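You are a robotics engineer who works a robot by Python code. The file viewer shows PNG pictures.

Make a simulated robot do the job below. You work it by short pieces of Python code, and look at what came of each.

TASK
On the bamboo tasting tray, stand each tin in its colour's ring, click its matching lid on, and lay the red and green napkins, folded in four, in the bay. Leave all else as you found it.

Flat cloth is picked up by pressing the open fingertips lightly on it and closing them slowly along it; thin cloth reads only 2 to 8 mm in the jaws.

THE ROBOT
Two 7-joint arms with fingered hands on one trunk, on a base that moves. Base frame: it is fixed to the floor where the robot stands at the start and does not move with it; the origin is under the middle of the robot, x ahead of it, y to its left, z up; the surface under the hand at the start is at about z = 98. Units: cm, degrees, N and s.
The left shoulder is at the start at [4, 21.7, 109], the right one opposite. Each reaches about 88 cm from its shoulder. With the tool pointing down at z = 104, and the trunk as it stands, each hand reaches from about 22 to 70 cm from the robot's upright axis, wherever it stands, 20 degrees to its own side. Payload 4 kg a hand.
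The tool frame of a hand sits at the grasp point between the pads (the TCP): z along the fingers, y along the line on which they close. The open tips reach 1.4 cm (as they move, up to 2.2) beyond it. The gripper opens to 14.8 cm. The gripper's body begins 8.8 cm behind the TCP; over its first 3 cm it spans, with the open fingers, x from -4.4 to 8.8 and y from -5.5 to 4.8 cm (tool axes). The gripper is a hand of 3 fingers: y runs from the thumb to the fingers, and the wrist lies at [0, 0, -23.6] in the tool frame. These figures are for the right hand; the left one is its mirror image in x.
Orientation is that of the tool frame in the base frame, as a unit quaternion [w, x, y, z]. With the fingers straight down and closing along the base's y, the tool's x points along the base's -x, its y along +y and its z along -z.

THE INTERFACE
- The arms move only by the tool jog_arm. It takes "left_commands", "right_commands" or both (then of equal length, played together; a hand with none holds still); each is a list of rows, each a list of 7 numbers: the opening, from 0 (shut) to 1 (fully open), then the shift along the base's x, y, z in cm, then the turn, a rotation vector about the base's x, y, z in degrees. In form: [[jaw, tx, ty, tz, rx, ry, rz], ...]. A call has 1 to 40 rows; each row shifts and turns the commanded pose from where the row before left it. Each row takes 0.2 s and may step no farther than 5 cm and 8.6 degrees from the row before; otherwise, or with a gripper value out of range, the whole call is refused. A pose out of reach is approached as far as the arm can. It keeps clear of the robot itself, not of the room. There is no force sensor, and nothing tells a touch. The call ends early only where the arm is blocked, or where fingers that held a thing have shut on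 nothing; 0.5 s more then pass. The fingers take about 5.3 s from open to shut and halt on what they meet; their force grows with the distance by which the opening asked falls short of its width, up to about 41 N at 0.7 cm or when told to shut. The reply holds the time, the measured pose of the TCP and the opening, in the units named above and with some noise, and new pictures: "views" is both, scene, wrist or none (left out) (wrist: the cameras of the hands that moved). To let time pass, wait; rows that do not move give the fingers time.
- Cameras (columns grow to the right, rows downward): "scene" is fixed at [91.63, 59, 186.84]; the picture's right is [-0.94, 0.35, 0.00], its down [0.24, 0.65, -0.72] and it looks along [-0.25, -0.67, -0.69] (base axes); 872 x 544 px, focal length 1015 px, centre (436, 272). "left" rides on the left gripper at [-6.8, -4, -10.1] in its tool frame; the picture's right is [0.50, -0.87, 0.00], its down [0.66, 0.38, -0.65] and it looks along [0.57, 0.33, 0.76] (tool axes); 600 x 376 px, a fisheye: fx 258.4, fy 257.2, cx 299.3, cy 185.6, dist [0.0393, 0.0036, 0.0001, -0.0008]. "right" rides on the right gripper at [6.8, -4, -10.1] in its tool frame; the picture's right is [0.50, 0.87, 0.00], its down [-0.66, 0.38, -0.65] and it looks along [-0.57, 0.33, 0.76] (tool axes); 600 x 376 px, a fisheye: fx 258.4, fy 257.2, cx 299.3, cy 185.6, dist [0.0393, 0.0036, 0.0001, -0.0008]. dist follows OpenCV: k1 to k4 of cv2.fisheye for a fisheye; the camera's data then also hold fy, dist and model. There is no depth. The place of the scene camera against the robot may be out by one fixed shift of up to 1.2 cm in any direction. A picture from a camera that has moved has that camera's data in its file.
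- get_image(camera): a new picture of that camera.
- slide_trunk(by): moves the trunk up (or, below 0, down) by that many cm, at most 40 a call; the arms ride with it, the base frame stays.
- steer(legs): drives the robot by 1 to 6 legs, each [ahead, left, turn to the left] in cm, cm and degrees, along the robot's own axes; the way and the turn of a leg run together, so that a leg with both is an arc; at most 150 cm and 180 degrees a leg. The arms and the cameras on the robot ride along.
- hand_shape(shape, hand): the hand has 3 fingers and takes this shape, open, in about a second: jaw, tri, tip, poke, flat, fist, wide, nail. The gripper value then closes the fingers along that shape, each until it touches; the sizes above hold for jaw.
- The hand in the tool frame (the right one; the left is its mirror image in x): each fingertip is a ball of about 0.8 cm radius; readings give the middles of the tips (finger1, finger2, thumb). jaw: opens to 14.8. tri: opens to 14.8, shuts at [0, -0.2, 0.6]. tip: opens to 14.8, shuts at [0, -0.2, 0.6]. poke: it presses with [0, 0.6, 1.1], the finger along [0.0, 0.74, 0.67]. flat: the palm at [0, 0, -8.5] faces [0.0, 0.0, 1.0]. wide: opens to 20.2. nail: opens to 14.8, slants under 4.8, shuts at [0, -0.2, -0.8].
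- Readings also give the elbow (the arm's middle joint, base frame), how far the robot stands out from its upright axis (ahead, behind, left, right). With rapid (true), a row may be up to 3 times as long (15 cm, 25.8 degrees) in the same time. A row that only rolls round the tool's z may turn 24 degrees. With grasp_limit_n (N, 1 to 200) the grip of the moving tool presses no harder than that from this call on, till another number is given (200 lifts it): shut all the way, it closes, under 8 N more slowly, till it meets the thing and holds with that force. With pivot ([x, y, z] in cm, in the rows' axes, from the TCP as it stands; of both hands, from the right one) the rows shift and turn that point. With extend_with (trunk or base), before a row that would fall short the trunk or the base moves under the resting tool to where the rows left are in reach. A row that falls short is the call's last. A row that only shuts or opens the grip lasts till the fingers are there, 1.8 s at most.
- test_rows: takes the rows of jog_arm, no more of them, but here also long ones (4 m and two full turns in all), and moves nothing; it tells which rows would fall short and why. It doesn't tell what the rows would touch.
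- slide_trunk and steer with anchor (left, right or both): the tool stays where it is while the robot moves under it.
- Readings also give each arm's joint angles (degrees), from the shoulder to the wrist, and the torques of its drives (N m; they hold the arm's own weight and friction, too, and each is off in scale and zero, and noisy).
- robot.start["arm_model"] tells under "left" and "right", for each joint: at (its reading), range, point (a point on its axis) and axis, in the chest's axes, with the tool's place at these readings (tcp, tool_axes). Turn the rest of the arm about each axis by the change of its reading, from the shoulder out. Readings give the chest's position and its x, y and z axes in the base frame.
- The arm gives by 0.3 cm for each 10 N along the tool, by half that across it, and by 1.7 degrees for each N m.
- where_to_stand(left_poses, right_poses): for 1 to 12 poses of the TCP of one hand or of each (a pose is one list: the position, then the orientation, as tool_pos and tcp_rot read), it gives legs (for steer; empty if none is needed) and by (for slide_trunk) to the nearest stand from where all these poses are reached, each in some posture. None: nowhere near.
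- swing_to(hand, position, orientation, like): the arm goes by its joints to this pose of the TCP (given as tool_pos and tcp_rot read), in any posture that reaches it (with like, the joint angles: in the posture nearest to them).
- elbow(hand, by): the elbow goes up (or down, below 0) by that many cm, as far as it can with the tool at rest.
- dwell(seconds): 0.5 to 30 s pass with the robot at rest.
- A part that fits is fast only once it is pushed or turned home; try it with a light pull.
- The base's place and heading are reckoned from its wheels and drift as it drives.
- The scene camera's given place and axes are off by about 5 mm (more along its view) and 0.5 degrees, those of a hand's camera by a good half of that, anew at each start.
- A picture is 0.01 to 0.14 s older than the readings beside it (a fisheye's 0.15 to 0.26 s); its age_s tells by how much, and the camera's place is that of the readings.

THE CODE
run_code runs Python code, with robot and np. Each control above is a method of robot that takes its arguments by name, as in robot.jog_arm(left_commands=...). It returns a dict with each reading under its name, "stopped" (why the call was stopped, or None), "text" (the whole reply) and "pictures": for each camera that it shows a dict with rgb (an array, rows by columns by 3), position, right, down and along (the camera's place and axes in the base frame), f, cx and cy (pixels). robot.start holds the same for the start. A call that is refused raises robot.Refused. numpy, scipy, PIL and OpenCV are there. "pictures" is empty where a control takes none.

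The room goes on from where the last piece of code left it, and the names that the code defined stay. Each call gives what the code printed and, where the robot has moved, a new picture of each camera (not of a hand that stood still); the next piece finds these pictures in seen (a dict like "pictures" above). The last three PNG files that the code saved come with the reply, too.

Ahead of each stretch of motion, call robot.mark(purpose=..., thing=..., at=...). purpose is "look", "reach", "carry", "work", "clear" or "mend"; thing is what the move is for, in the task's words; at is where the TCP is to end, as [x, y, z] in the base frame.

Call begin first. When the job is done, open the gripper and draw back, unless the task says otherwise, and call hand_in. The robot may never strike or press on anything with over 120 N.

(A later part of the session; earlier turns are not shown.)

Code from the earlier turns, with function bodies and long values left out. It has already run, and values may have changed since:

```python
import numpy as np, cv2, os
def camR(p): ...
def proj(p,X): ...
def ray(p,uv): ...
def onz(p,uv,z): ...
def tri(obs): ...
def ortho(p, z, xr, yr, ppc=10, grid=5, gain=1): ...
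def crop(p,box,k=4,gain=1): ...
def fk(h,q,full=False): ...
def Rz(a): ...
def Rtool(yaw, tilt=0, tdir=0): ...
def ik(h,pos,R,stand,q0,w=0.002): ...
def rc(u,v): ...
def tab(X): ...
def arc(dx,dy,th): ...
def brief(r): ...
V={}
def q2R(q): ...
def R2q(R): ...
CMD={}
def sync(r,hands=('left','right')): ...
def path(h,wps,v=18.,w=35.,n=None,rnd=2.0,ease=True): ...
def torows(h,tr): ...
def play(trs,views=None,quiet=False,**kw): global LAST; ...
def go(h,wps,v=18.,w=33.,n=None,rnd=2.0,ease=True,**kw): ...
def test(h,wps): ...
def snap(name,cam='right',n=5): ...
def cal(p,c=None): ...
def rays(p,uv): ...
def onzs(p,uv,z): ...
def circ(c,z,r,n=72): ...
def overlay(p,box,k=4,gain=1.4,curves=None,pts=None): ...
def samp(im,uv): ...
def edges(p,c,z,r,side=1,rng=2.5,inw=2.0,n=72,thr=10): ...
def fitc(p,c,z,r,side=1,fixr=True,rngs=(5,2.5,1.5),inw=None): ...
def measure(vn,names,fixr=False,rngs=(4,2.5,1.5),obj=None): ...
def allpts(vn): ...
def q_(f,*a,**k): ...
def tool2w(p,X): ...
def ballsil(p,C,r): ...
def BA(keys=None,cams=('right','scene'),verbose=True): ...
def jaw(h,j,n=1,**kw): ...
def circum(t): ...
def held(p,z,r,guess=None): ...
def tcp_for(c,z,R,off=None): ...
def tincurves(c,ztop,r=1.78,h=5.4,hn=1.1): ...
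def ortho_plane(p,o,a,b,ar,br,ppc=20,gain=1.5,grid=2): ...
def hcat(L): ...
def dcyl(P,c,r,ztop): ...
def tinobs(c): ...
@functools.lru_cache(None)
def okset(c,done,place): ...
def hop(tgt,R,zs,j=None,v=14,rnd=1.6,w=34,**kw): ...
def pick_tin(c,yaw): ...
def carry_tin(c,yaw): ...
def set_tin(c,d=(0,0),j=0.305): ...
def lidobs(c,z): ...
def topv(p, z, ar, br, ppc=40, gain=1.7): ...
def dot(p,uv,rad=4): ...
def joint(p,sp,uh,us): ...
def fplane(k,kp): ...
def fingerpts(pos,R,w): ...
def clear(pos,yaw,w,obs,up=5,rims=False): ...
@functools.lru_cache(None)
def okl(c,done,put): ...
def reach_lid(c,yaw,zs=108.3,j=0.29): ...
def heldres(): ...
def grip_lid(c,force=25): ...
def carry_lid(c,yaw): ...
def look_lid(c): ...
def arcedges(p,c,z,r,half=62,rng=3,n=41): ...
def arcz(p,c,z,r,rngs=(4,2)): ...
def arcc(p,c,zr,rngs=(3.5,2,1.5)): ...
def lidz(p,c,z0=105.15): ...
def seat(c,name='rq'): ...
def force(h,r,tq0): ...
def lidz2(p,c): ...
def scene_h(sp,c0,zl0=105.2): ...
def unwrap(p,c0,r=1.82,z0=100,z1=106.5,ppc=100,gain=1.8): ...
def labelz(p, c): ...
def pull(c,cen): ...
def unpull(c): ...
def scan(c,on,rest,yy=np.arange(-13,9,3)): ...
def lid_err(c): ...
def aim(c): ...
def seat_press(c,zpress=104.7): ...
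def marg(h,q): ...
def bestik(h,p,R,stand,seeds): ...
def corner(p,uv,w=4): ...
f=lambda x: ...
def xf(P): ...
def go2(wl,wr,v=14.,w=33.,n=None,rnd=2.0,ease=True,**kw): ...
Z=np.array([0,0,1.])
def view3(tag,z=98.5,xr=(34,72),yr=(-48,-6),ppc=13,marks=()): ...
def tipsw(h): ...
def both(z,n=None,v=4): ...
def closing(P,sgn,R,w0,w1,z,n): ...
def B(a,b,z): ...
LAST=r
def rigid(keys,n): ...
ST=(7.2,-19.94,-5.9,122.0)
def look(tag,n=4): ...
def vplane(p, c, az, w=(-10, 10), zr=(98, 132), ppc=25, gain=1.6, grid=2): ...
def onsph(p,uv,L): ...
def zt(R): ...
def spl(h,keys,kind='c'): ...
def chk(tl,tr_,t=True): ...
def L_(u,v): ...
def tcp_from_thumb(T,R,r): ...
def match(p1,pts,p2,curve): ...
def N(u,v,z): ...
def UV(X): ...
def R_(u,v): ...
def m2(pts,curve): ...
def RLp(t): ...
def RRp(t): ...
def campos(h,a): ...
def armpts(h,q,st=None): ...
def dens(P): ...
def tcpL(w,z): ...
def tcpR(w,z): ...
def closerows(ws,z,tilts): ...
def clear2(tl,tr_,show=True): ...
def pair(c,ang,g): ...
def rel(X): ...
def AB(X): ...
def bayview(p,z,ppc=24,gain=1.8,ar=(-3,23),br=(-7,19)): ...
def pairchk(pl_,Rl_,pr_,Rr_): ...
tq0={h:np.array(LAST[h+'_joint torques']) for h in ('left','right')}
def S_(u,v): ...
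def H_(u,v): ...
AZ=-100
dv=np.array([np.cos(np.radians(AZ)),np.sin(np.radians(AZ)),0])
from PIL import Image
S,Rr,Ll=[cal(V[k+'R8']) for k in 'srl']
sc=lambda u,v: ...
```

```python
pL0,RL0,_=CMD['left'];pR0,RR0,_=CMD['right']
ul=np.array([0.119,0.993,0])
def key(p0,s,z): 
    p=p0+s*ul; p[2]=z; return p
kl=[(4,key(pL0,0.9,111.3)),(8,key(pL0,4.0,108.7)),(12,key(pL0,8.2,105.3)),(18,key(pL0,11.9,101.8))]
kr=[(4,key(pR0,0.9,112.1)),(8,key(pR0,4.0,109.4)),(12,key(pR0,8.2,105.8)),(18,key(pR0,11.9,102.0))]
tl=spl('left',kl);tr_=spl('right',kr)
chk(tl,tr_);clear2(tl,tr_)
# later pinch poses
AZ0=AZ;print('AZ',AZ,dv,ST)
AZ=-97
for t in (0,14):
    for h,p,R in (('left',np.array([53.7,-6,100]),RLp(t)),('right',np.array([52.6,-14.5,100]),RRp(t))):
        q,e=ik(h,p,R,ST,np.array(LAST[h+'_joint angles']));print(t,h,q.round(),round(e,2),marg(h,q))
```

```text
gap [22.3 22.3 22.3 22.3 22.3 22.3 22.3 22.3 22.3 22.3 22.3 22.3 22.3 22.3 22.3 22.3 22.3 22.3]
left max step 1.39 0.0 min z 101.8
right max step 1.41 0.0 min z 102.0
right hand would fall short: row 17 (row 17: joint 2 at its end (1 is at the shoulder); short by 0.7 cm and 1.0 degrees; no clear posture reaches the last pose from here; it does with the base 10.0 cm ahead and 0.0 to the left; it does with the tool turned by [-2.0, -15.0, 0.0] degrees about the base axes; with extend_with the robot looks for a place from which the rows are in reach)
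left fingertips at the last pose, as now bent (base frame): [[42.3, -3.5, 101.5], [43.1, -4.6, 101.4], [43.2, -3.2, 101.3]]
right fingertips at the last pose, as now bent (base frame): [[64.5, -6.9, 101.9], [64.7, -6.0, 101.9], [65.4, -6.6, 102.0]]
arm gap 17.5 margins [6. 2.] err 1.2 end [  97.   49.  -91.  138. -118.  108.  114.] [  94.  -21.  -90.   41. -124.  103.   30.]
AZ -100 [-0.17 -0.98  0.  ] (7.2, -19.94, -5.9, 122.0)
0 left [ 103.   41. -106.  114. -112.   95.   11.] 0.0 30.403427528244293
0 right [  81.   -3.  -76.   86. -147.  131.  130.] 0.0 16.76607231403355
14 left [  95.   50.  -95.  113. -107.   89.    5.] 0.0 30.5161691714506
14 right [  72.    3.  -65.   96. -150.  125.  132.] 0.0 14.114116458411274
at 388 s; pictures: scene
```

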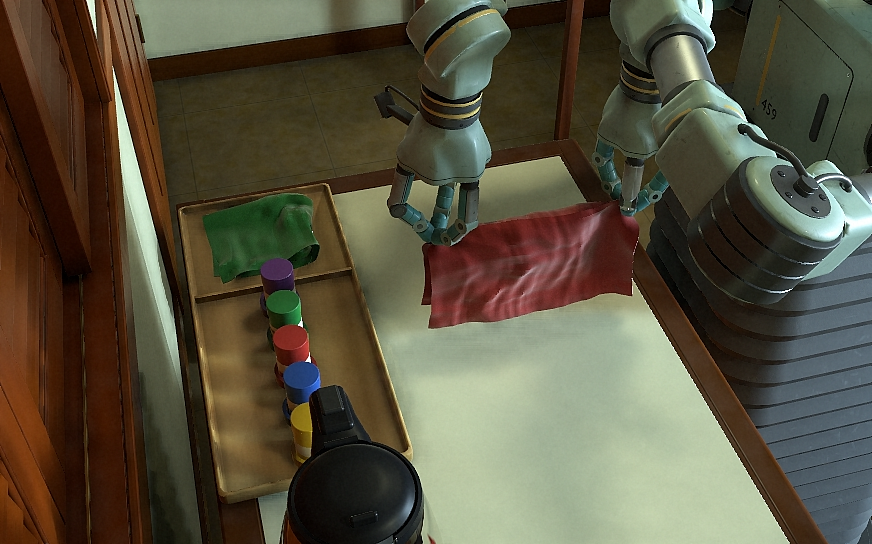

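```python
pe=key(pR0,13.6,100.6);pl=key(pL0,13.6,100.5)
for R in [(84,6,6),(84,15,20),(84,15,50),(84,20,20),(84,20,45),(84,25,30)]:
    q,e=ik('right',pe,Rtool(*R),ST,np.array(LAST['right_joint angles']));print(R,q.round(),round(e,2),round(marg('right',q)))
for R in [(144,0,0),(144,8,180),(144,8,-90),(144,8,90),(135,8,180)]:
    q,e=ik('left',pl,Rtool(*R),ST,np.array(LAST['left_joint angles']));print(R,q.round(),round(e,2),round(marg('left',q)))
print(LAST['left_joint angles'],LAST['right_joint angles'])
print([j['range'] for j in robot.start['arm_model']['right']['joints']] if 'joints' in robot.start['arm_model']['right'] else robot.start['arm_model']['right'])
```

```text
(84, 6, 6) [  92.  -21.  -90.   43. -124.   99.   34.] 2.11 2
(84, 15, 20) [  92.  -21.  -92.   47. -124.   93.   41.] 0.0 2
(84, 15, 50) [  91.  -18.  -88.   47. -120.   91.   38.] 0.0 5
(84, 20, 20) [  91.  -17.  -91.   57. -130.   91.   49.] 0.0 6
(84, 20, 45) [  89.  -13.  -87.   57. -125.   88.   46.] 0.0 10
(84, 25, 30) [  88.  -12.  -88.   66. -135.   87.   55.] 0.0 11
(144, 0, 0) [  96.   52.  -93.  138. -120.  107.  112.] 0.0 6
(144, 8, 180) [  96.   51.  -93.  131. -113.  108.  105.] 0.0 13
(144, 8, -90) [  92.   59.  -89.  139. -117.  100.  109.] 0.0 5
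(144, 8, 90) [ 100.   46.  -98.  137. -122.  112.  114.] 0.0 7
(135, 8, 180) [  96.   51.  -94.  131. -113.  107.   96.] 0.0 13
[108.3, 25.6, -79.9, 125.0, -104.9, 116.5, 122.7] [107.9, -2.0, -92.0, 62.3, -114.9, 112.7, 27.8]
{'at': [-32.26, 133.92, 63.25, 91.06, -102.98, 136.07, 80.27], 'range': [[-66.0, 170.0], [-23.0, 147.0], [-147.0, 147.0], [2.0, 144.0], [-164.0, 164.0], [-164.0, 164.0], [-172.0, 172.0]], 'point': [[3.57, -14.5, 0.12], [3.57, -21.51, 0.12], [7.6, -29.4, 6.58], [19.18, -45.93, 22.56], [26.69, -42.43, 26.96], [40.21, -30.47, 32.53], [40.25, -30.48, 27.03]], 'axis': [[0.0, -1.0, 0.0013], [-0.8477, 0.0007, 0.5304], [0.3679, -0.7195, 0.589], [-0.585, 0.3132, 0.7481], [0.7158, 0.6331, 0.2947], [0.15, 0.8531, -0.4998], [0.0075, -0.0008, -1.0]], 'slides': [False, False, False, False, False, False, False], 'tcp': [40.39, -30.49, 8.96], 'tool_axes': [[-1.0, -0.0002, -0.0075], [-0.0002, 1.0, -0.0008], [0.0075, -0.0008, -1.0]]}
at 388 s; pictures: none, as the robot has not moved
```

```python
kr=[(4,key(pR0,0.9,112.1),Rtool(84,7,12)),(8,key(pR0,4.0,109.4),Rtool(84,10.5,25)),(12,key(pR0,8.2,105.8),Rtool(84,14.5,35)),(18,key(pR0,11.8,102.0)+[-0.1,0,0],Rtool(84,18,40))]
tl=spl('left',kl);tr_=spl('right',kr)
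chk(tl,tr_,False);g=clear2(tl,tr_)
T=robot.test_rows(left_commands=torows('left',tl),right_commands=torows('right',tr_))['text'];print(T)
if g>13.5 and 'short' not in T:
    robot.mark(purpose='work',thing='red napkin (first fold: lay it down doubled)',at=list(np.round(tr_[-1][0],1)))
    play({'left':tl,'right':tr_})
    look('R9')
    view3('R9',98.5,(34,72),(-26,4),13).save('/tmp/a.png')
```

```text
gap [22.3 22.3 22.3 22.3 22.4 22.4 22.4 22.4 22.4 22.4 22.4 22.4 22.3 22.3 22.3 22.3 22.3 22.3]
left max step 1.39 0.0 min z 101.8
right max step 1.41 1.2 min z 102.0
arm gap 18.0 margins [ 6. 11.] err 0.0 end [  97.   49.  -91.  138. -118.  108.  114.] [  91.  -12.  -88.   60. -125.   91.   45.]
every row is in reach
left fingertips at the last pose, as now bent (base frame): [[42.3, -3.5, 101.5], [43.1, -4.6, 101.4], [43.2, -3.2, 101.3]]
right fingertips at the last pose, as now bent (base frame): [[64.4, -6.9, 101.8], [64.6, -6.1, 102.0], [65.3, -6.6, 102.1]]
t 392.2 left pos [42.73, -3.87, 101.67] err [ 0.   -0.05 -0.13] rot [ 0.14  0.44 -0.  ] w 1.23 q [  97   48  -91  138 -118  109  114] tq [13.53, -0.6, 3.94, -0.11, -0.05, 0.03, 0.03]
t 392.2 right pos [64.72, -6.59, 101.98] err [-0.07 -0.34 -0.02] rot [-0.28  0.26 -0.16] w 1.29 q [  91  -10  -87   62 -126   92   46] tq [18.03, 0.21, 5.72, -0.65, -0.07, -0.24, -0.1]
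at 392 s; pictures: scene, right, left, a.png
```

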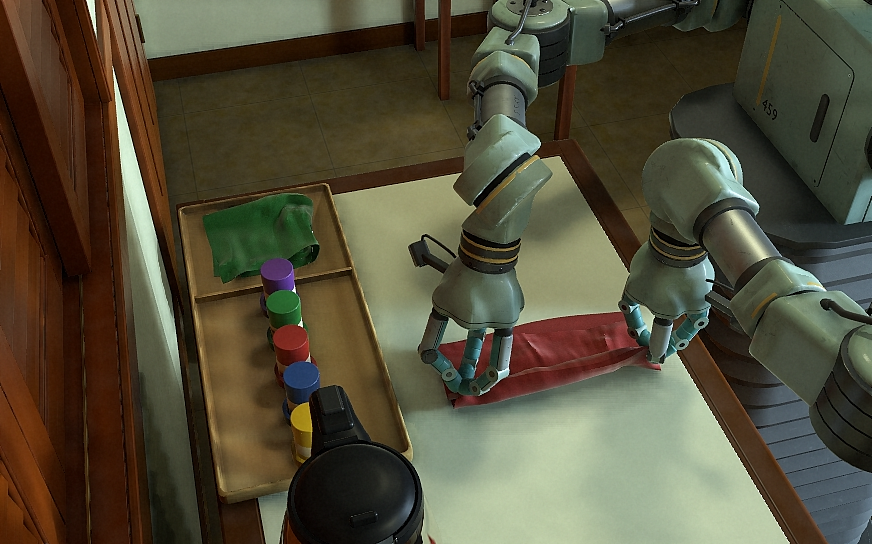

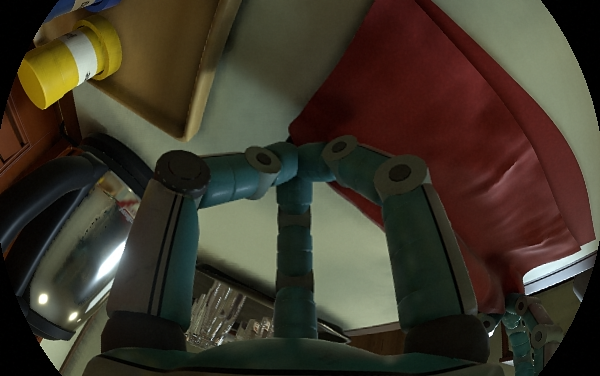

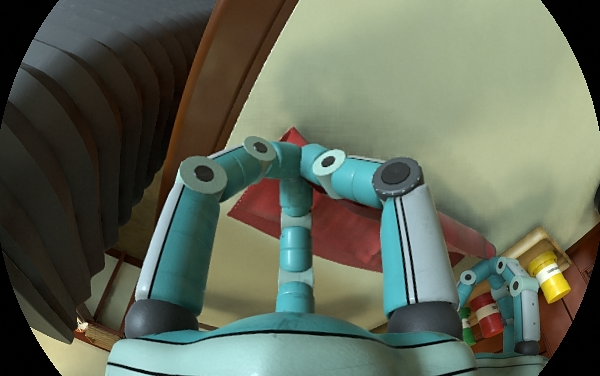

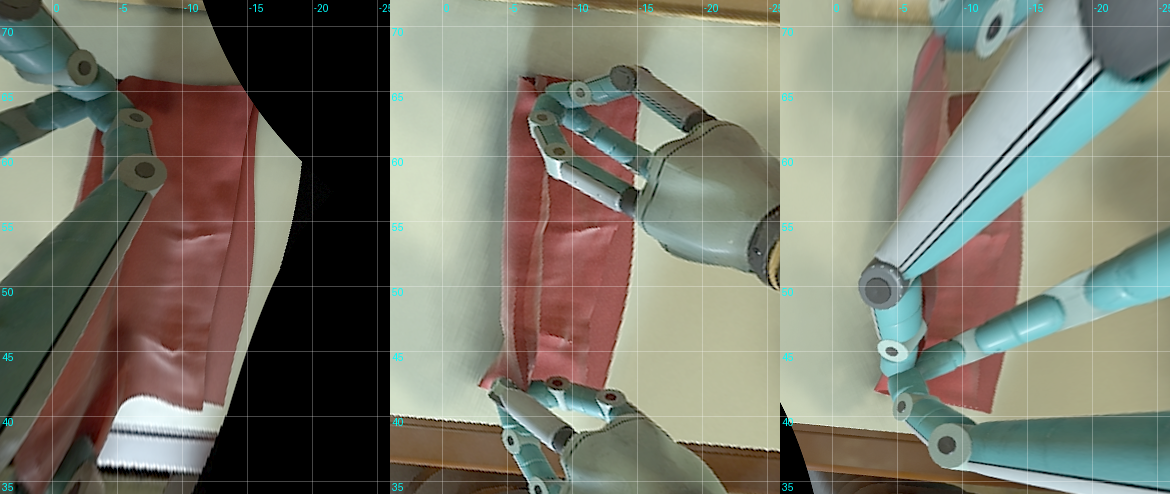

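```python
crop(V['rR9'],(360,0,600,340),3,1.9).save('/tmp/a.png')
crop(V['sR9'],(425,295,685,420),4,1.9).save('/tmp/b.png')
crop(V['lR9'],(210,110,510,290),3,1.7).save('/tmp/c.png')
```

```text
at 392 s; pictures: a.png, b.png, c.png
```

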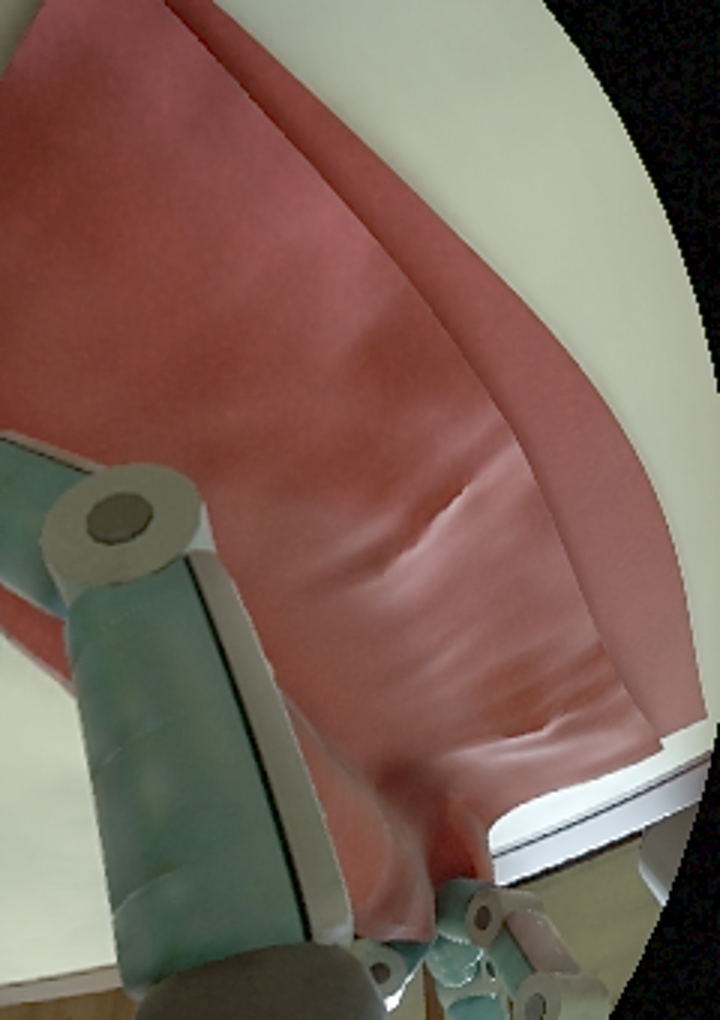

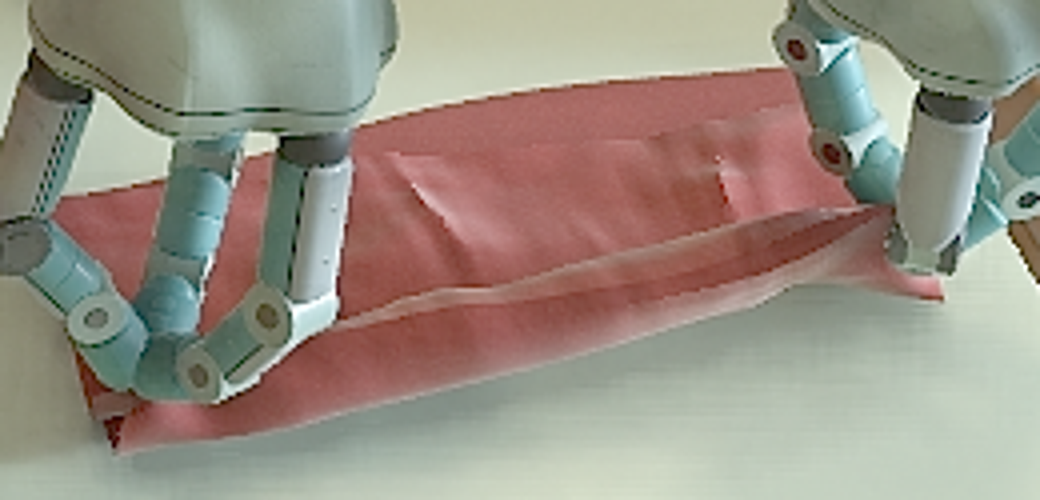

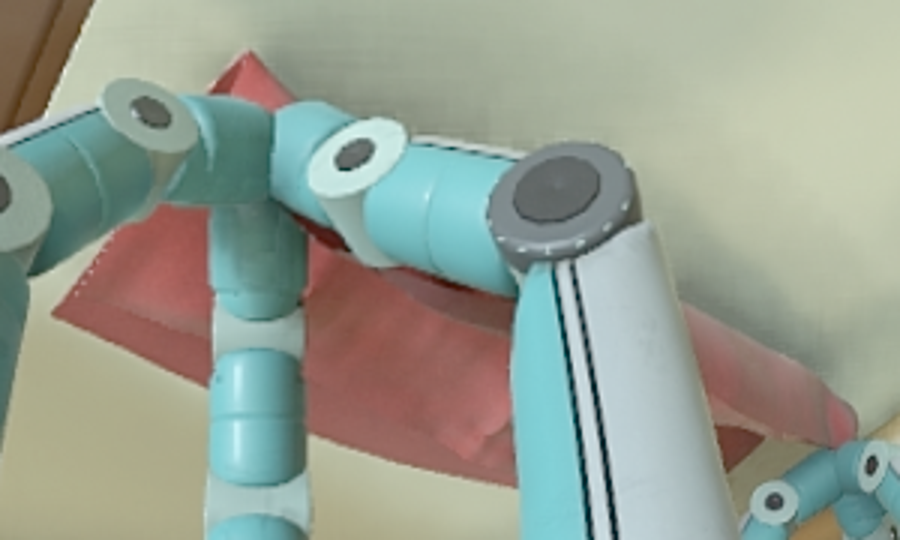

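```python
tl=spl('left',[(4,key(pL0,13.0,100.5))]);tr_=spl('right',[(4,key(pR0,12.9,100.7)+[-0.1,0,0],Rtool(84,18,40))])
print(robot.test_rows(left_commands=torows('left',tl),right_commands=torows('right',tr_))['text'])
play({'left':tl,'right':tr_})
robot.mark(purpose='clear',thing='red napkin',at=list(np.round(CMD['right'][0]+[0,0,4.5],1)))
j=3.1/14.8
play({h:[(CMD[h][0],CMD[h][1],j)] for h in ('left','right')})
tl=spl('left',[(5,CMD['left'][0]+[-0.5,0.3,4.5],None,3.8/14.8)]);tr_=spl('right',[(5,CMD['right'][0]+[0.3,-0.2,4.5],None,3.8/14.8)])
play({'left':tl,'right':tr_})
look('R10')
view3('R10',98.6,(34,72),(-26,4),13).save('/tmp/a.png')
```

```text
every row is in reach
left fingertips at the last pose, as now bent (base frame): [[42.4, -2.4, 100.2], [43.2, -3.5, 100.1], [43.3, -2.1, 100.0]]
right fingertips at the last pose, as now bent (base frame): [[64.5, -5.8, 100.5], [64.7, -5.0, 100.7], [65.4, -5.5, 100.8]]
t 393.5 left pos [42.85, -2.77, 100.38] err [-0.01 -0.04 -0.12] rot [ 0.14  0.44 -0.11] w 1.23 q [  96   50  -92  138 -120  108  113] tq [12.83, 0.08, 3.71, 0.47, -0.07, 0.0, 0.06]
t 393.5 right pos [64.92, -5.51, 100.69] err [-0.   -0.35 -0.01] rot [-0.28  0.26 -0.16] w 1.29 q [  90  -12  -87   59 -126   91   46] tq [17.52, 0.65, 5.54, -0.42, -0.19, -0.35, -0.06]
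t 394.7 left pos [42.82, -2.76, 100.37] err [-0.04 -0.03 -0.13] rot [ 0.14  0.44 -0.  ] w 3.25 q [  96   50  -92  138 -120  108  113] tq [13.34, -1.07, 3.96, -0.22, -0.1, 0.0, 0.01]
t 394.7 right pos [64.92, -5.5, 100.69] err [-0.   -0.34 -0.01] rot [-0.28  0.26 -0.16] w 3.15 q [  90  -12  -87   59 -126   91   46] tq [17.98, 0.44, 5.46, -0.31, -0.01, -0.2, -0.12]
t 396.4 left pos [42.38, -2.44, 104.94] err [ 0.02 -0.01 -0.06] rot [ 0.14  0.44 -0.  ] w 3.85 q [ 101   50  -88  138 -114  112  111] tq [13.54, -1.03, 3.91, -1.35, -0.13, -0.01, -0.01]
t 396.4 right pos [65.17, -5.67, 105.18] err [-0.05 -0.31 -0.02] rot [-0.28  0.26 -0.16] w 3.88 q [  95  -13  -86   58 -124   94   43] tq [18.34, 0.99, 5.37, -0.93, 0.11, -0.21, -0.15]
at 396 s; pictures: scene, right, left, a.png
```

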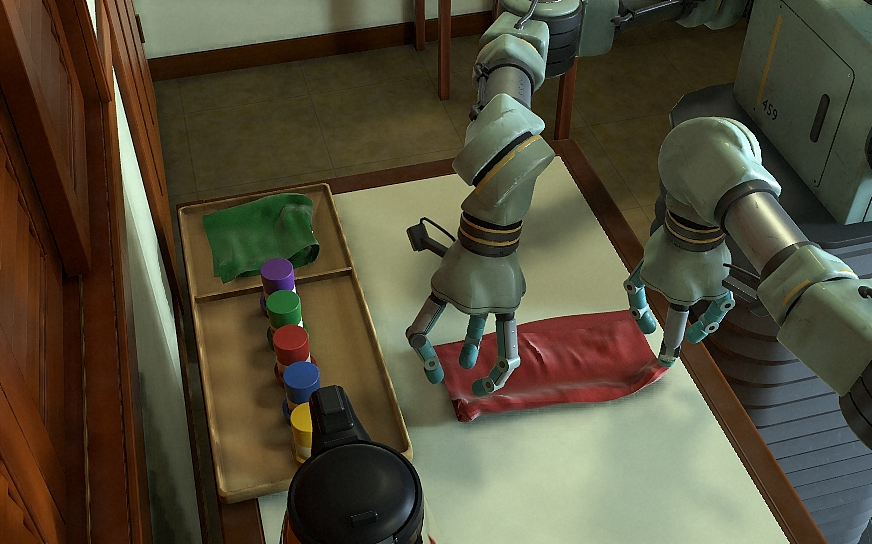

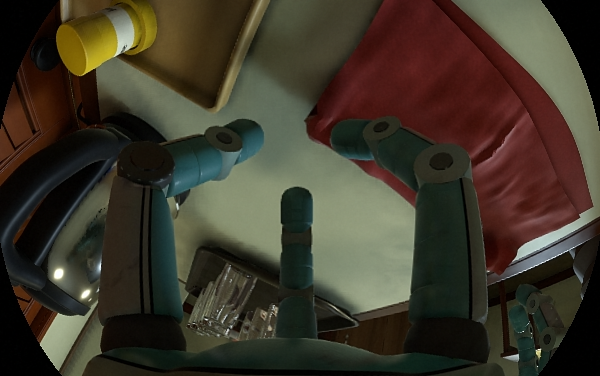

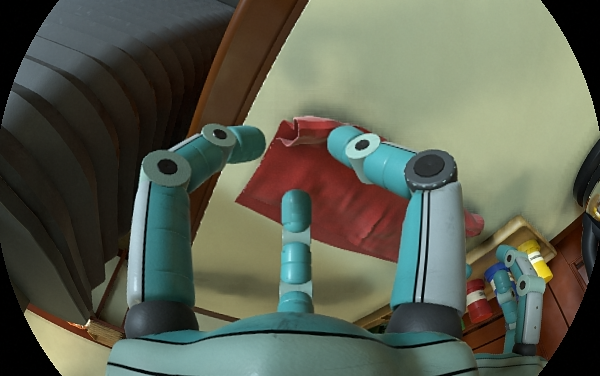

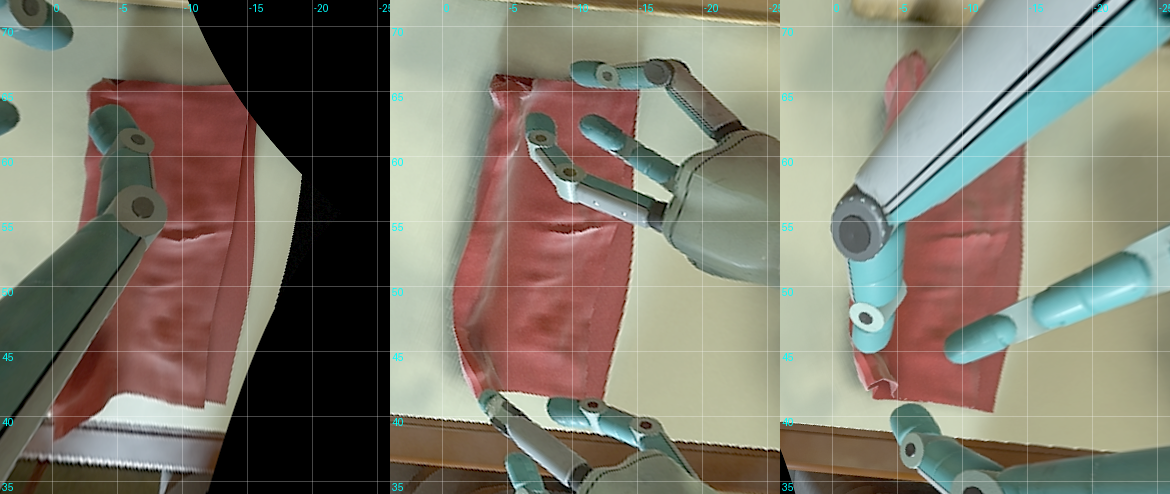

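```python
crop(V['sR10'],(425,295,685,430),4,1.9).save('/tmp/b.png')
hcat([crop(V['lR10'],(225,100,365,240),5,1.7),crop(V['rR10'],(280,70,380,170),5,2.0)]).save('/tmp/c.png')
crop(V['rR10'],(360,0,600,300),3,1.9).save('/tmp/a.png')
```

```text
at 396 s; pictures: b.png, c.png, a.png
```

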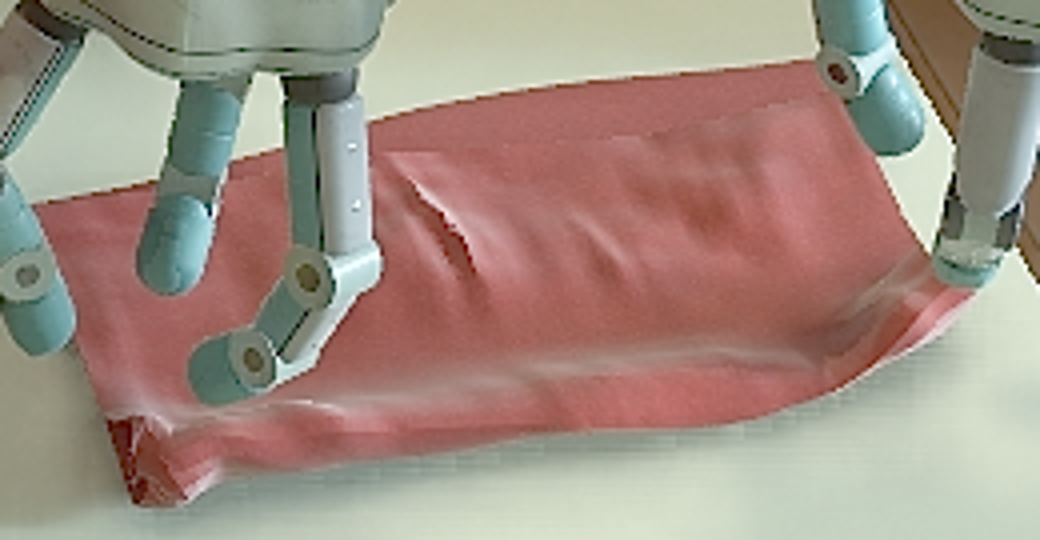

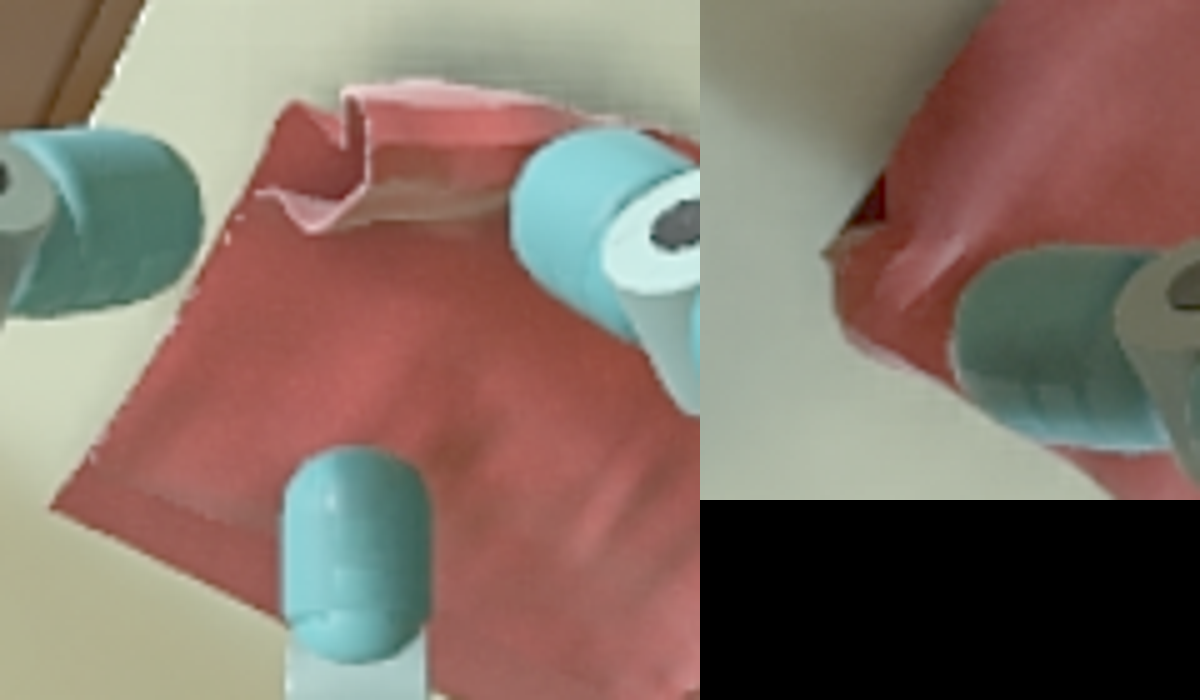

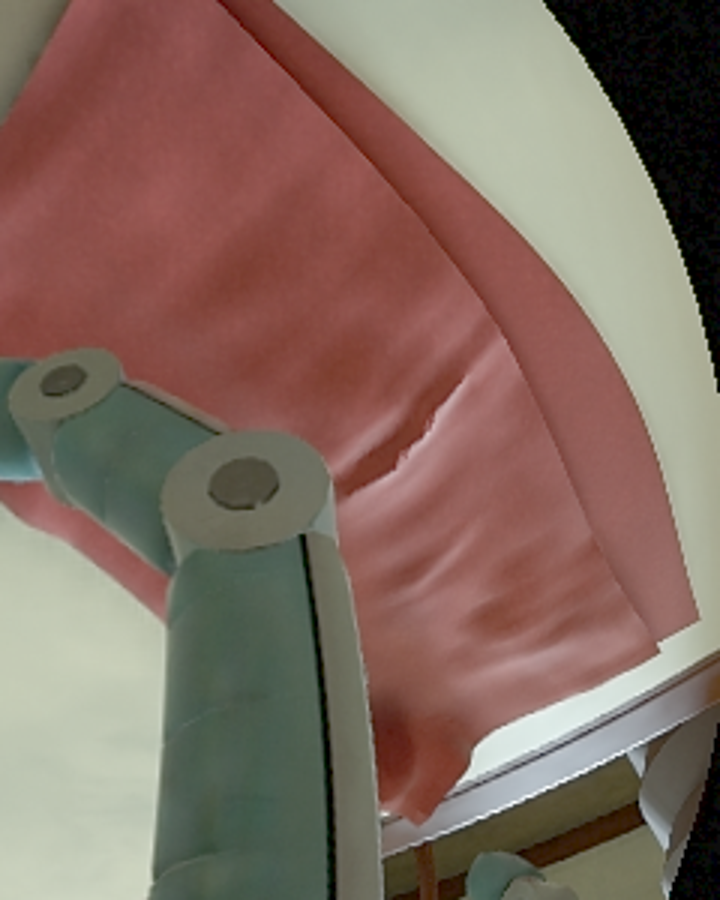

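```python
S,Rr,Ll=[cal(V[k+'R10']) for k in 'srl']
f=lambda x0,y0,k:(lambda u,v:(x0+u/k-0.4,y0+v/k-0.4))
s_=f(425,295,4);l_=f(225,100,5);r_=f(360,0,3);r2=f(280,70,5)
print('near open bottom',tri([(Ll,l_(50,508)),(Rr,r_(697,620))]),onz(Ll,l_(50,508),98.25))
print('near open top',tri([(Ll,l_(88,468)),(Rr,r_(660,652))]))
print('near crease bottom',onz(Ll,l_(293,100),98.4),' top',tri([(Ll,l_(348,90)),(Rr,r_(420,823))]))
print('far open',onz(S,s_(30,205),98.3),'far crease',tri([(S,s_(135,503)),(Rr,r2(822-700,255))]))
print('open edge bottom',[onz(S,s_(*p),98.25).round(1) for p in [(100,190),(250,152),(400,112),(500,92),(600,79),(700,69),(800,60)]])
print('open edge bottom R',[onz(Rr,r_(*p),98.25).round(1) for p in [(275,0),(420,143),(520,232),(590,310),(635,400),(668,500)]])
print('open edge top R',[onz(Rr,r_(*p),98.7).round(1) for p in [(222,0),(330,115),(430,225),(498,322),(545,425),(600,550)]])
print('crease S',[onz(S,s_(*p),99.0).round(1) for p in [(250,472),(400,452),(500,438),(600,430),(700,428),(800,405),(900,355)]])
print('crease R',[onz(Rr,r_(*p),99.2).round(1) for p in [(40,525),(100,562),(160,615)]])
```

```text
near open bottom (array([ 40.29, -13.08,  98.04]), [np.float64(0.1403021687996528), np.float64(0.14030216879964988)]) [ 40.33 -12.68  98.25]
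near open top (array([ 40.63, -11.5 ,  98.41]), [np.float64(0.206625058503287), np.float64(0.20662505850327234)])
near crease bottom [41.42 -3.18 98.4 ]  top (array([ 41.67,  -1.92, 100.44]), [np.float64(0.1124959864755838), np.float64(0.11249598647558982)])
far open [ 65.07 -15.42  98.3 ] far crease (array([66.18, -4.  , 98.74]), [np.float64(0.15630584741288403), np.float64(0.15630584741291442)])
open edge bottom [array([ 62.9, -15.3,  98.2]), array([ 58.3, -15.1,  98.2]), array([ 53.5, -15. ,  98.2]), array([ 50.4, -14.7,  98.2]), array([ 47.4, -14.1,  98.2]), array([ 44.4, -13.5,  98.2]), array([ 41.5, -12.7,  98.2])]
open edge bottom R [array([ 62.5, -15.8,  98.2]), array([ 58.5, -15.4,  98.2]), array([ 55.5, -15.6,  98.2]), array([ 52.8, -15.7,  98.2]), array([ 49.8, -15.2,  98.2]), array([ 46.1, -14.4,  98.2])]
open edge top R [array([ 63.3, -15.2,  98.7]), array([ 60.5, -14.7,  98.7]), array([ 57.4, -14.3,  98.7]), array([ 54.6, -13.9,  98.7]), array([ 51.6, -13.1,  98.7]), array([ 46.7, -12.1,  98.7])]
crease S [array([63.1, -3.7, 99. ]), array([59.1, -2.9, 99. ]), array([56.3, -2.4, 99. ]), array([53.7, -1.7, 99. ]), array([51.1, -0.8, 99. ]), array([48.2, -0.5, 99. ]), array([44.7, -1.1, 99. ])]
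crease R [array([59.5, -3.1, 99.2]), array([57.6, -3.1, 99.2]), array([55.1, -2.6, 99.2])]
at 396 s; pictures: none, as the robot has not moved
```

```python
AZ=-95.5;dv=np.array([np.cos(np.radians(AZ)),np.sin(np.radians(AZ)),0])
Mc=np.array([53.9,-1.9,0]);Mo=np.array([52.62,-15.1,0])
pLh=Mc+1.1*dv+[0,0.15,102.8];pRh=Mo+0.5*dv+[0,0.2,104.0]
tl=spl('left',[(9,(CMD['left'][0]+pLh)/2+[-0.3,1.2,1.3],Rtool(101,1,AZ),4.3/14.8),(18,pLh,RLp(2),4.6/14.8)])
tr_=spl('right',[(9,[59.0,-13.2,105.6],Rtool(38,14,60),4.4/14.8),(18,pRh,RRp(9),4.8/14.8)])
chk(tl,tr_,False);g=clear2(tl,tr_)
T=robot.test_rows(left_commands=torows('left',tl),right_commands=torows('right',tr_))['text'];print(T)
if g>13.5 and 'short' not in T:
    robot.mark(purpose='reach',thing='red napkin (crease middle and open-edge middle)',at=list(np.round(pLh,1)))
    play({'left':tl,'right':tr_})
    look('R11')
    view3('R11',98.8,(38,70),(-22,6),14,marks=[Mc,Mo]+list(tipsw('left'))+list(tipsw('right'))).save('/tmp/a.png')
```

```text
gap [22.9 22.5 21.7 20.9 19.9 18.9 18.  17.1 16.2 15.4 14.7 14.1 13.5 13.1 12.9 12.7 12.6 12.6]
left max step 1.01 7.5 min z 102.8
right max step 1.5 7.6 min z 104.0
arm gap 16.1 margins [6. 9.] err 0.0 end [ 105.   47. -103.  114. -111.  100.    5.] [  85.    4.  -74.   93. -134.  119.  137.]
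every row is in reach
left fingertips at the last pose, as now bent (base frame): [[54.0, -0.2, 102.0], [51.3, -4.0, 102.1], [56.0, -4.4, 102.1]]
right fingertips at the last pose, as now bent (base frame): [[50.3, -14.1, 103.8], [54.9, -14.6, 103.7], [52.2, -18.3, 103.0]]
t 400.4 left pos [53.77, -2.9, 102.68] err [-0.02 -0.06 -0.12] rot [0.4  0.15 0.27] w 4.48 q [ 106   46 -104  114 -110   99    7] tq [15.73, -1.5, 4.86, -0.51, -0.16, -0.1, 0.03]
t 400.4 right pos [52.49, -15.75, 104.04] err [-0.08 -0.35  0.04] rot [0.2  0.31 0.01] w 4.79 q [  86    5  -74   95 -133  119  138] tq [17.13, 0.55, 6.47, -0.37, 0.28, 0.07, -0.08]
at 400 s; pictures: scene, right, left, a.png
```

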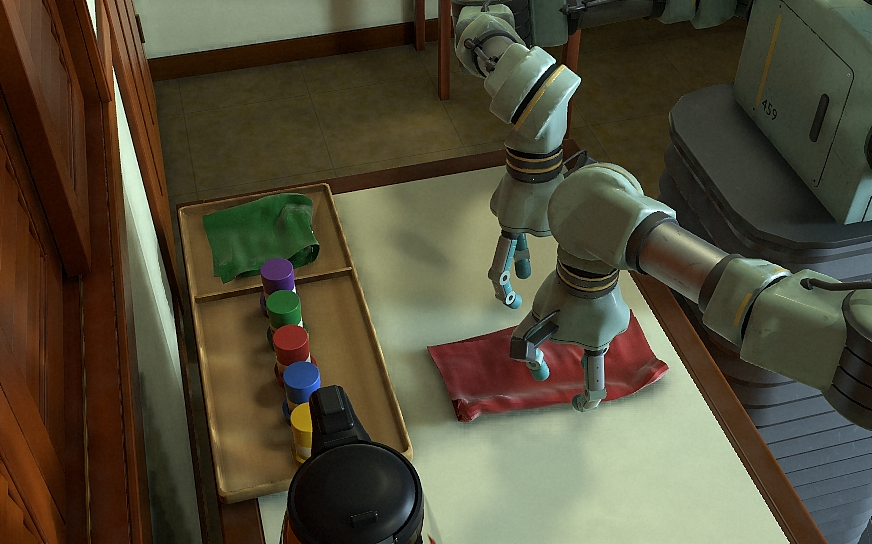

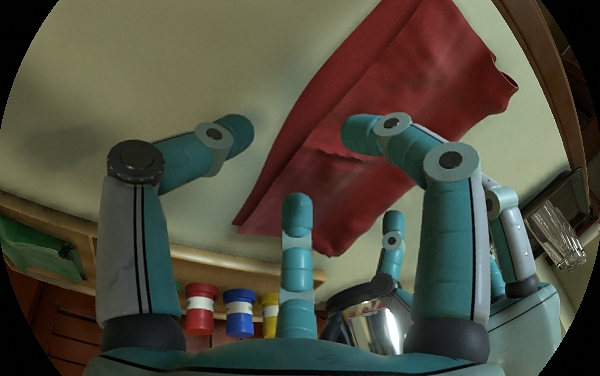

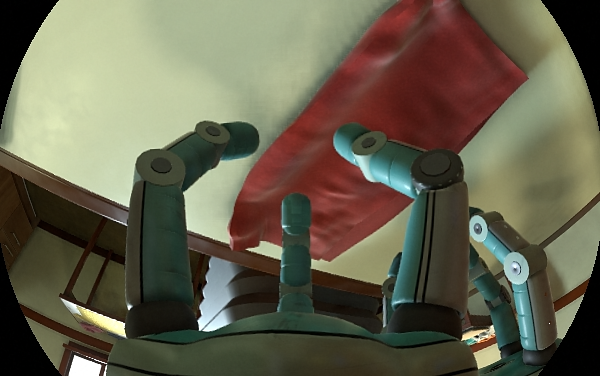

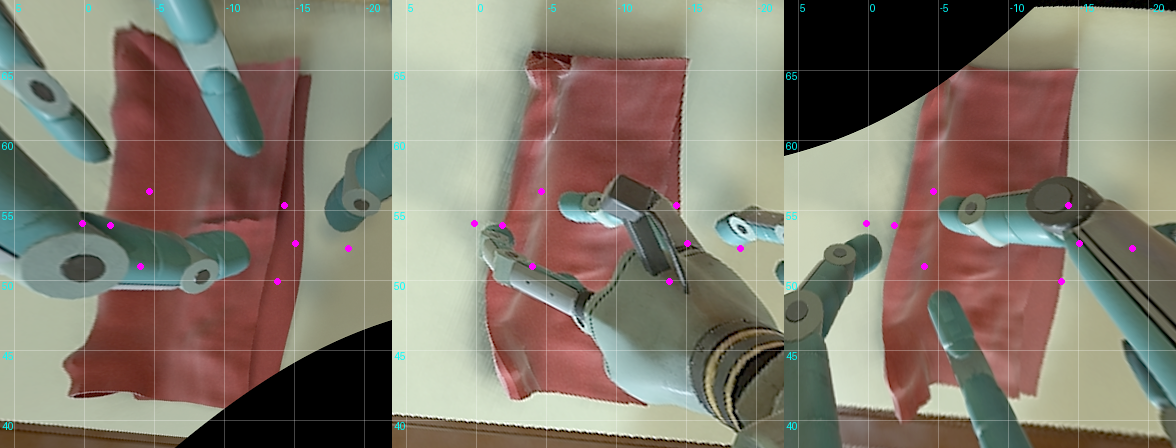

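```python
tq0['left']=np.array(LAST['left_joint torques'])
P0=CMD['left'][0].copy();P0[2]=0;P0=P0+0.45*dv
robot.mark(purpose='reach',thing='red napkin (crease middle)',at=list(np.round(P0+99.55*Z,1)))
play({'left':spl('left',[(5,P0+99.6*Z,RLp(2),4.5/14.8)])})
print(force('left',LAST,tq0['left'])[0],tipsw('left'))
snap('lR12','left',3);snap('rR12','right',3)
robot.mark(purpose='work',thing='red napkin (pinch the crease)',at=list(np.round(P0+0.7*dv+99.55*Z,1)))
ws=np.linspace(4.1,1.7,7)
tl=[(P0+0.7*(4.5-w)/2.8*dv+99.6*Z,RLp(2),w/14.8) for w in ws]
tl+=[(tl[-1][0],RLp(2),0.0)]
try: play({'left':tl})
except RuntimeError: pass
print(force('left',LAST,tq0['left'])[0],tipsw('left'))
look('R13')
hcat([crop(V['lR12'],(180,60,440,280),2,1.7),crop(V['lR13'],(180,60,440,280),2,1.7)]).save('/tmp/b.png')
view3('R13',98.6,(38,70),(-22,6),14,marks=[Mc,Mo]+list(tipsw('left'))).save('/tmp/a.png')
```

```text
t 401.6 left pos [53.82, -3.31, 99.59] err [ 0.07 -0.02 -0.01] rot [ 0.24  0.19 -0.25] w 4.51 q [ 102   46 -104  115 -113   96    9] tq [14.89, -2.53, 4.39, -0.62, -0.24, -0.25, 0.01]
1.888583991854842 [[54.11 -0.36 98.92]
 [51.01 -4.41 99.07]
 [56.35 -5.08 99.08]]
t 403.7 left pos [53.67, -4.0, 99.49] err [-0.01 -0.01 -0.11] rot [ 0.24  0.19 -0.25] w 1.12 q [ 102   45 -104  115 -113   96   10] tq [16.25, -0.68, 4.54, -0.6, -0.12, -0.08, 0.0]
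-0.47741050653795575 [[53.7  -3.05 99.08]
 [53.14 -4.39 99.32]
 [54.15 -4.37 99.26]]
at 404 s; pictures: scene, left, b.png, a.png
```

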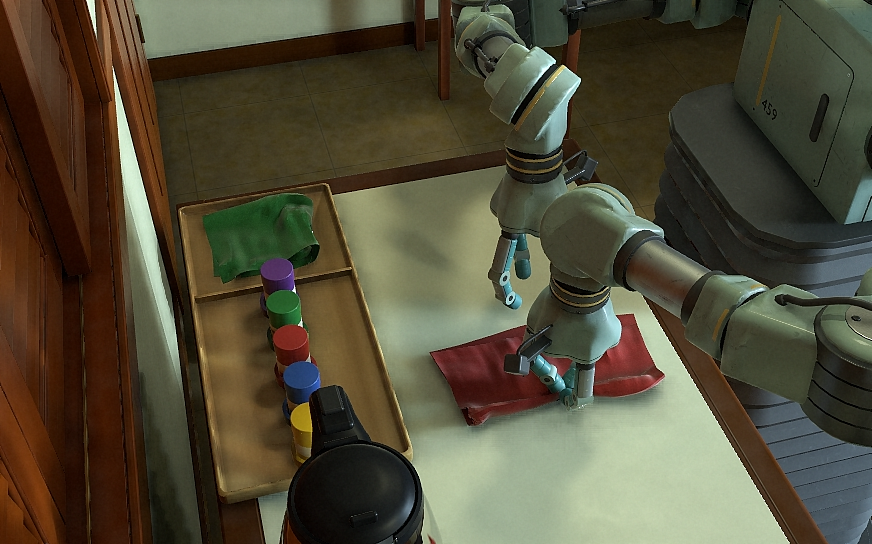

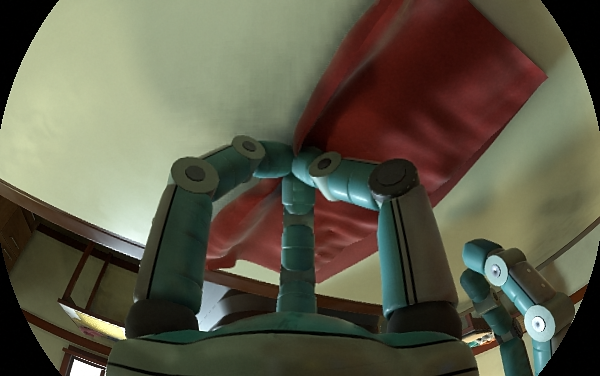

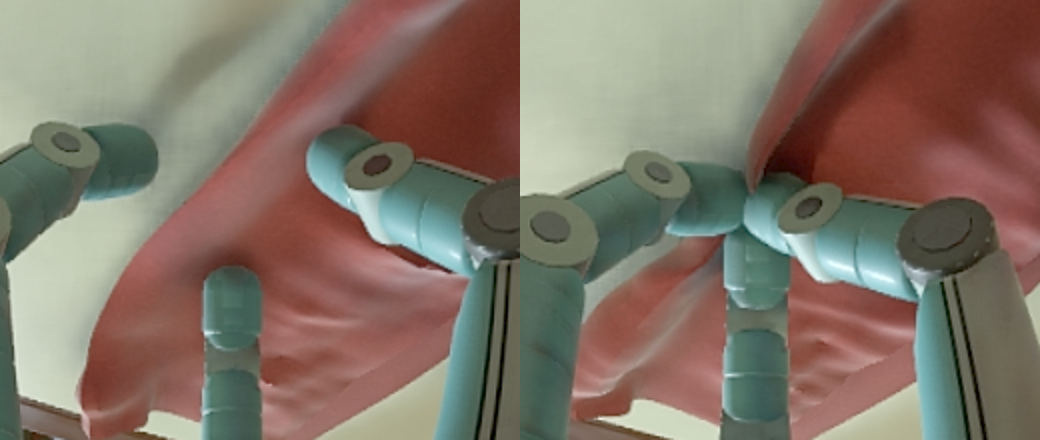

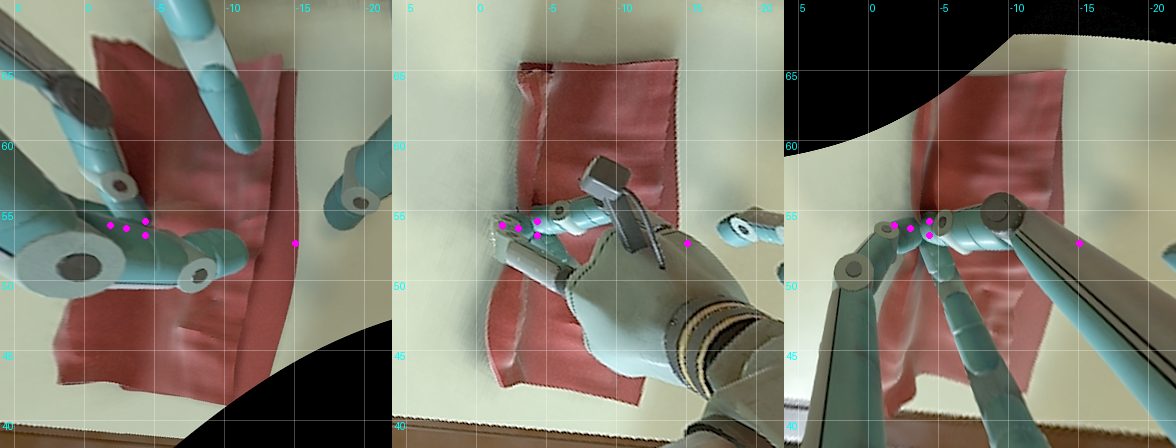

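```python
PR=np.array([53.0,-11.05,0])+[0.05,0.3,0]   # inner tip line (commanded), right hand now on the open side
def tR(w,z): return PR+(w/2+0.8)/2*dv+z*Z
tl=spl('left',[(7,CMD['left'][0]+0.7*Z,RLp(17),0.0)])
tr_=spl('right',[(8,tR(5.2,100.5),RRp(1.0),5.2/14.8)]);tl=tl+[tl[-1]]
chk(tl,tr_,False);g=clear2(tl,tr_)
clear2([tl[-1]],[(tR(1.5,99.3),RRp(1),0)])
T=robot.test_rows(left_commands=torows('left',tl),right_commands=torows('right',tr_+[]))['text'];print(T)
T2=robot.test_rows(left_commands=torows('left',tl+[tl[-1]]),right_commands=torows('right',tr_+[(tR(1.5,99.3),RRp(1),0.1)]))['text'];print(T2)
if g>13.5 and 'short' not in T and 'short' not in T2:
    robot.mark(purpose='reach',thing='red napkin (open-edge middle)',at=list(np.round(tR(5.2,99.25),1)))
    play({'left':tl,'right':tr_})
    tq0['right']=np.array(LAST['right_joint torques'])
    look('R14')
    view3('R14',98.5,(38,70),(-22,6),14,marks=list(tipsw('right'))).save('/tmp/a.png');print(tipsw('right'))
```

```text
gap [12.  11.5 10.9 10.1  9.4  8.9  8.5  8.4]
left max step 0.15 3.2 min z 99.64
right max step 0.84 1.5 min z 100.5
arm gap 14.1 margins [30. 18.] err 0.0 end [  96.   54.  -97.  114. -103.   86.    3.] [  86.   -5.  -82.   83. -135.  120.  136.]
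arm gap 13.2 margins [30. 17.] err 0.0 end [  96.   54.  -98.  114. -103.   85.    3.] [  85.   -6.  -82.   81. -136.  119.  136.]
every row is in reach
left fingertips at the last pose, as now bent (base frame): [[53.8, -3.1, 99.6], [53.2, -4.4, 100.1], [54.2, -4.4, 100.1]]
right fingertips at the last pose, as now bent (base frame): [[50.2, -10.9, 100.0], [55.6, -11.5, 100.0], [52.5, -16.0, 99.9]]
every row is in reach
left fingertips at the last pose, as now bent (base frame): [[53.8, -3.1, 99.6], [53.2, -4.4, 100.1], [54.2, -4.4, 100.1]]
right fingertips at the last pose, as now bent (base frame): [[50.2, -10.0, 98.8], [55.7, -10.5, 98.8], [52.6, -15.0, 98.7]]
t 406.0 left pos [53.71, -3.99, 100.21] err [ 0.03 -0.   -0.09] rot [ 0.08 -0.08  0.04] w 1.12 q [  96   54  -97  114 -104   86    4] tq [15.11, -1.06, 4.84, 0.25, -0.04, -0.14, -0.01]
t 406.0 right pos [52.82, -12.81, 100.48] err [-0.07 -0.37 -0.02] rot [ 0.15  0.04 -0.12] w 5.18 q [  87   -3  -81   85 -135  120  137] tq [16.47, -0.68, 6.1, -0.25, 0.17, 0.01, -0.15]
[[ 50.13 -10.82  99.9 ]
 [ 55.87 -11.47  99.92]
 [ 52.44 -16.12  99.71]]
at 406 s; pictures: scene, right, left, a.png
```

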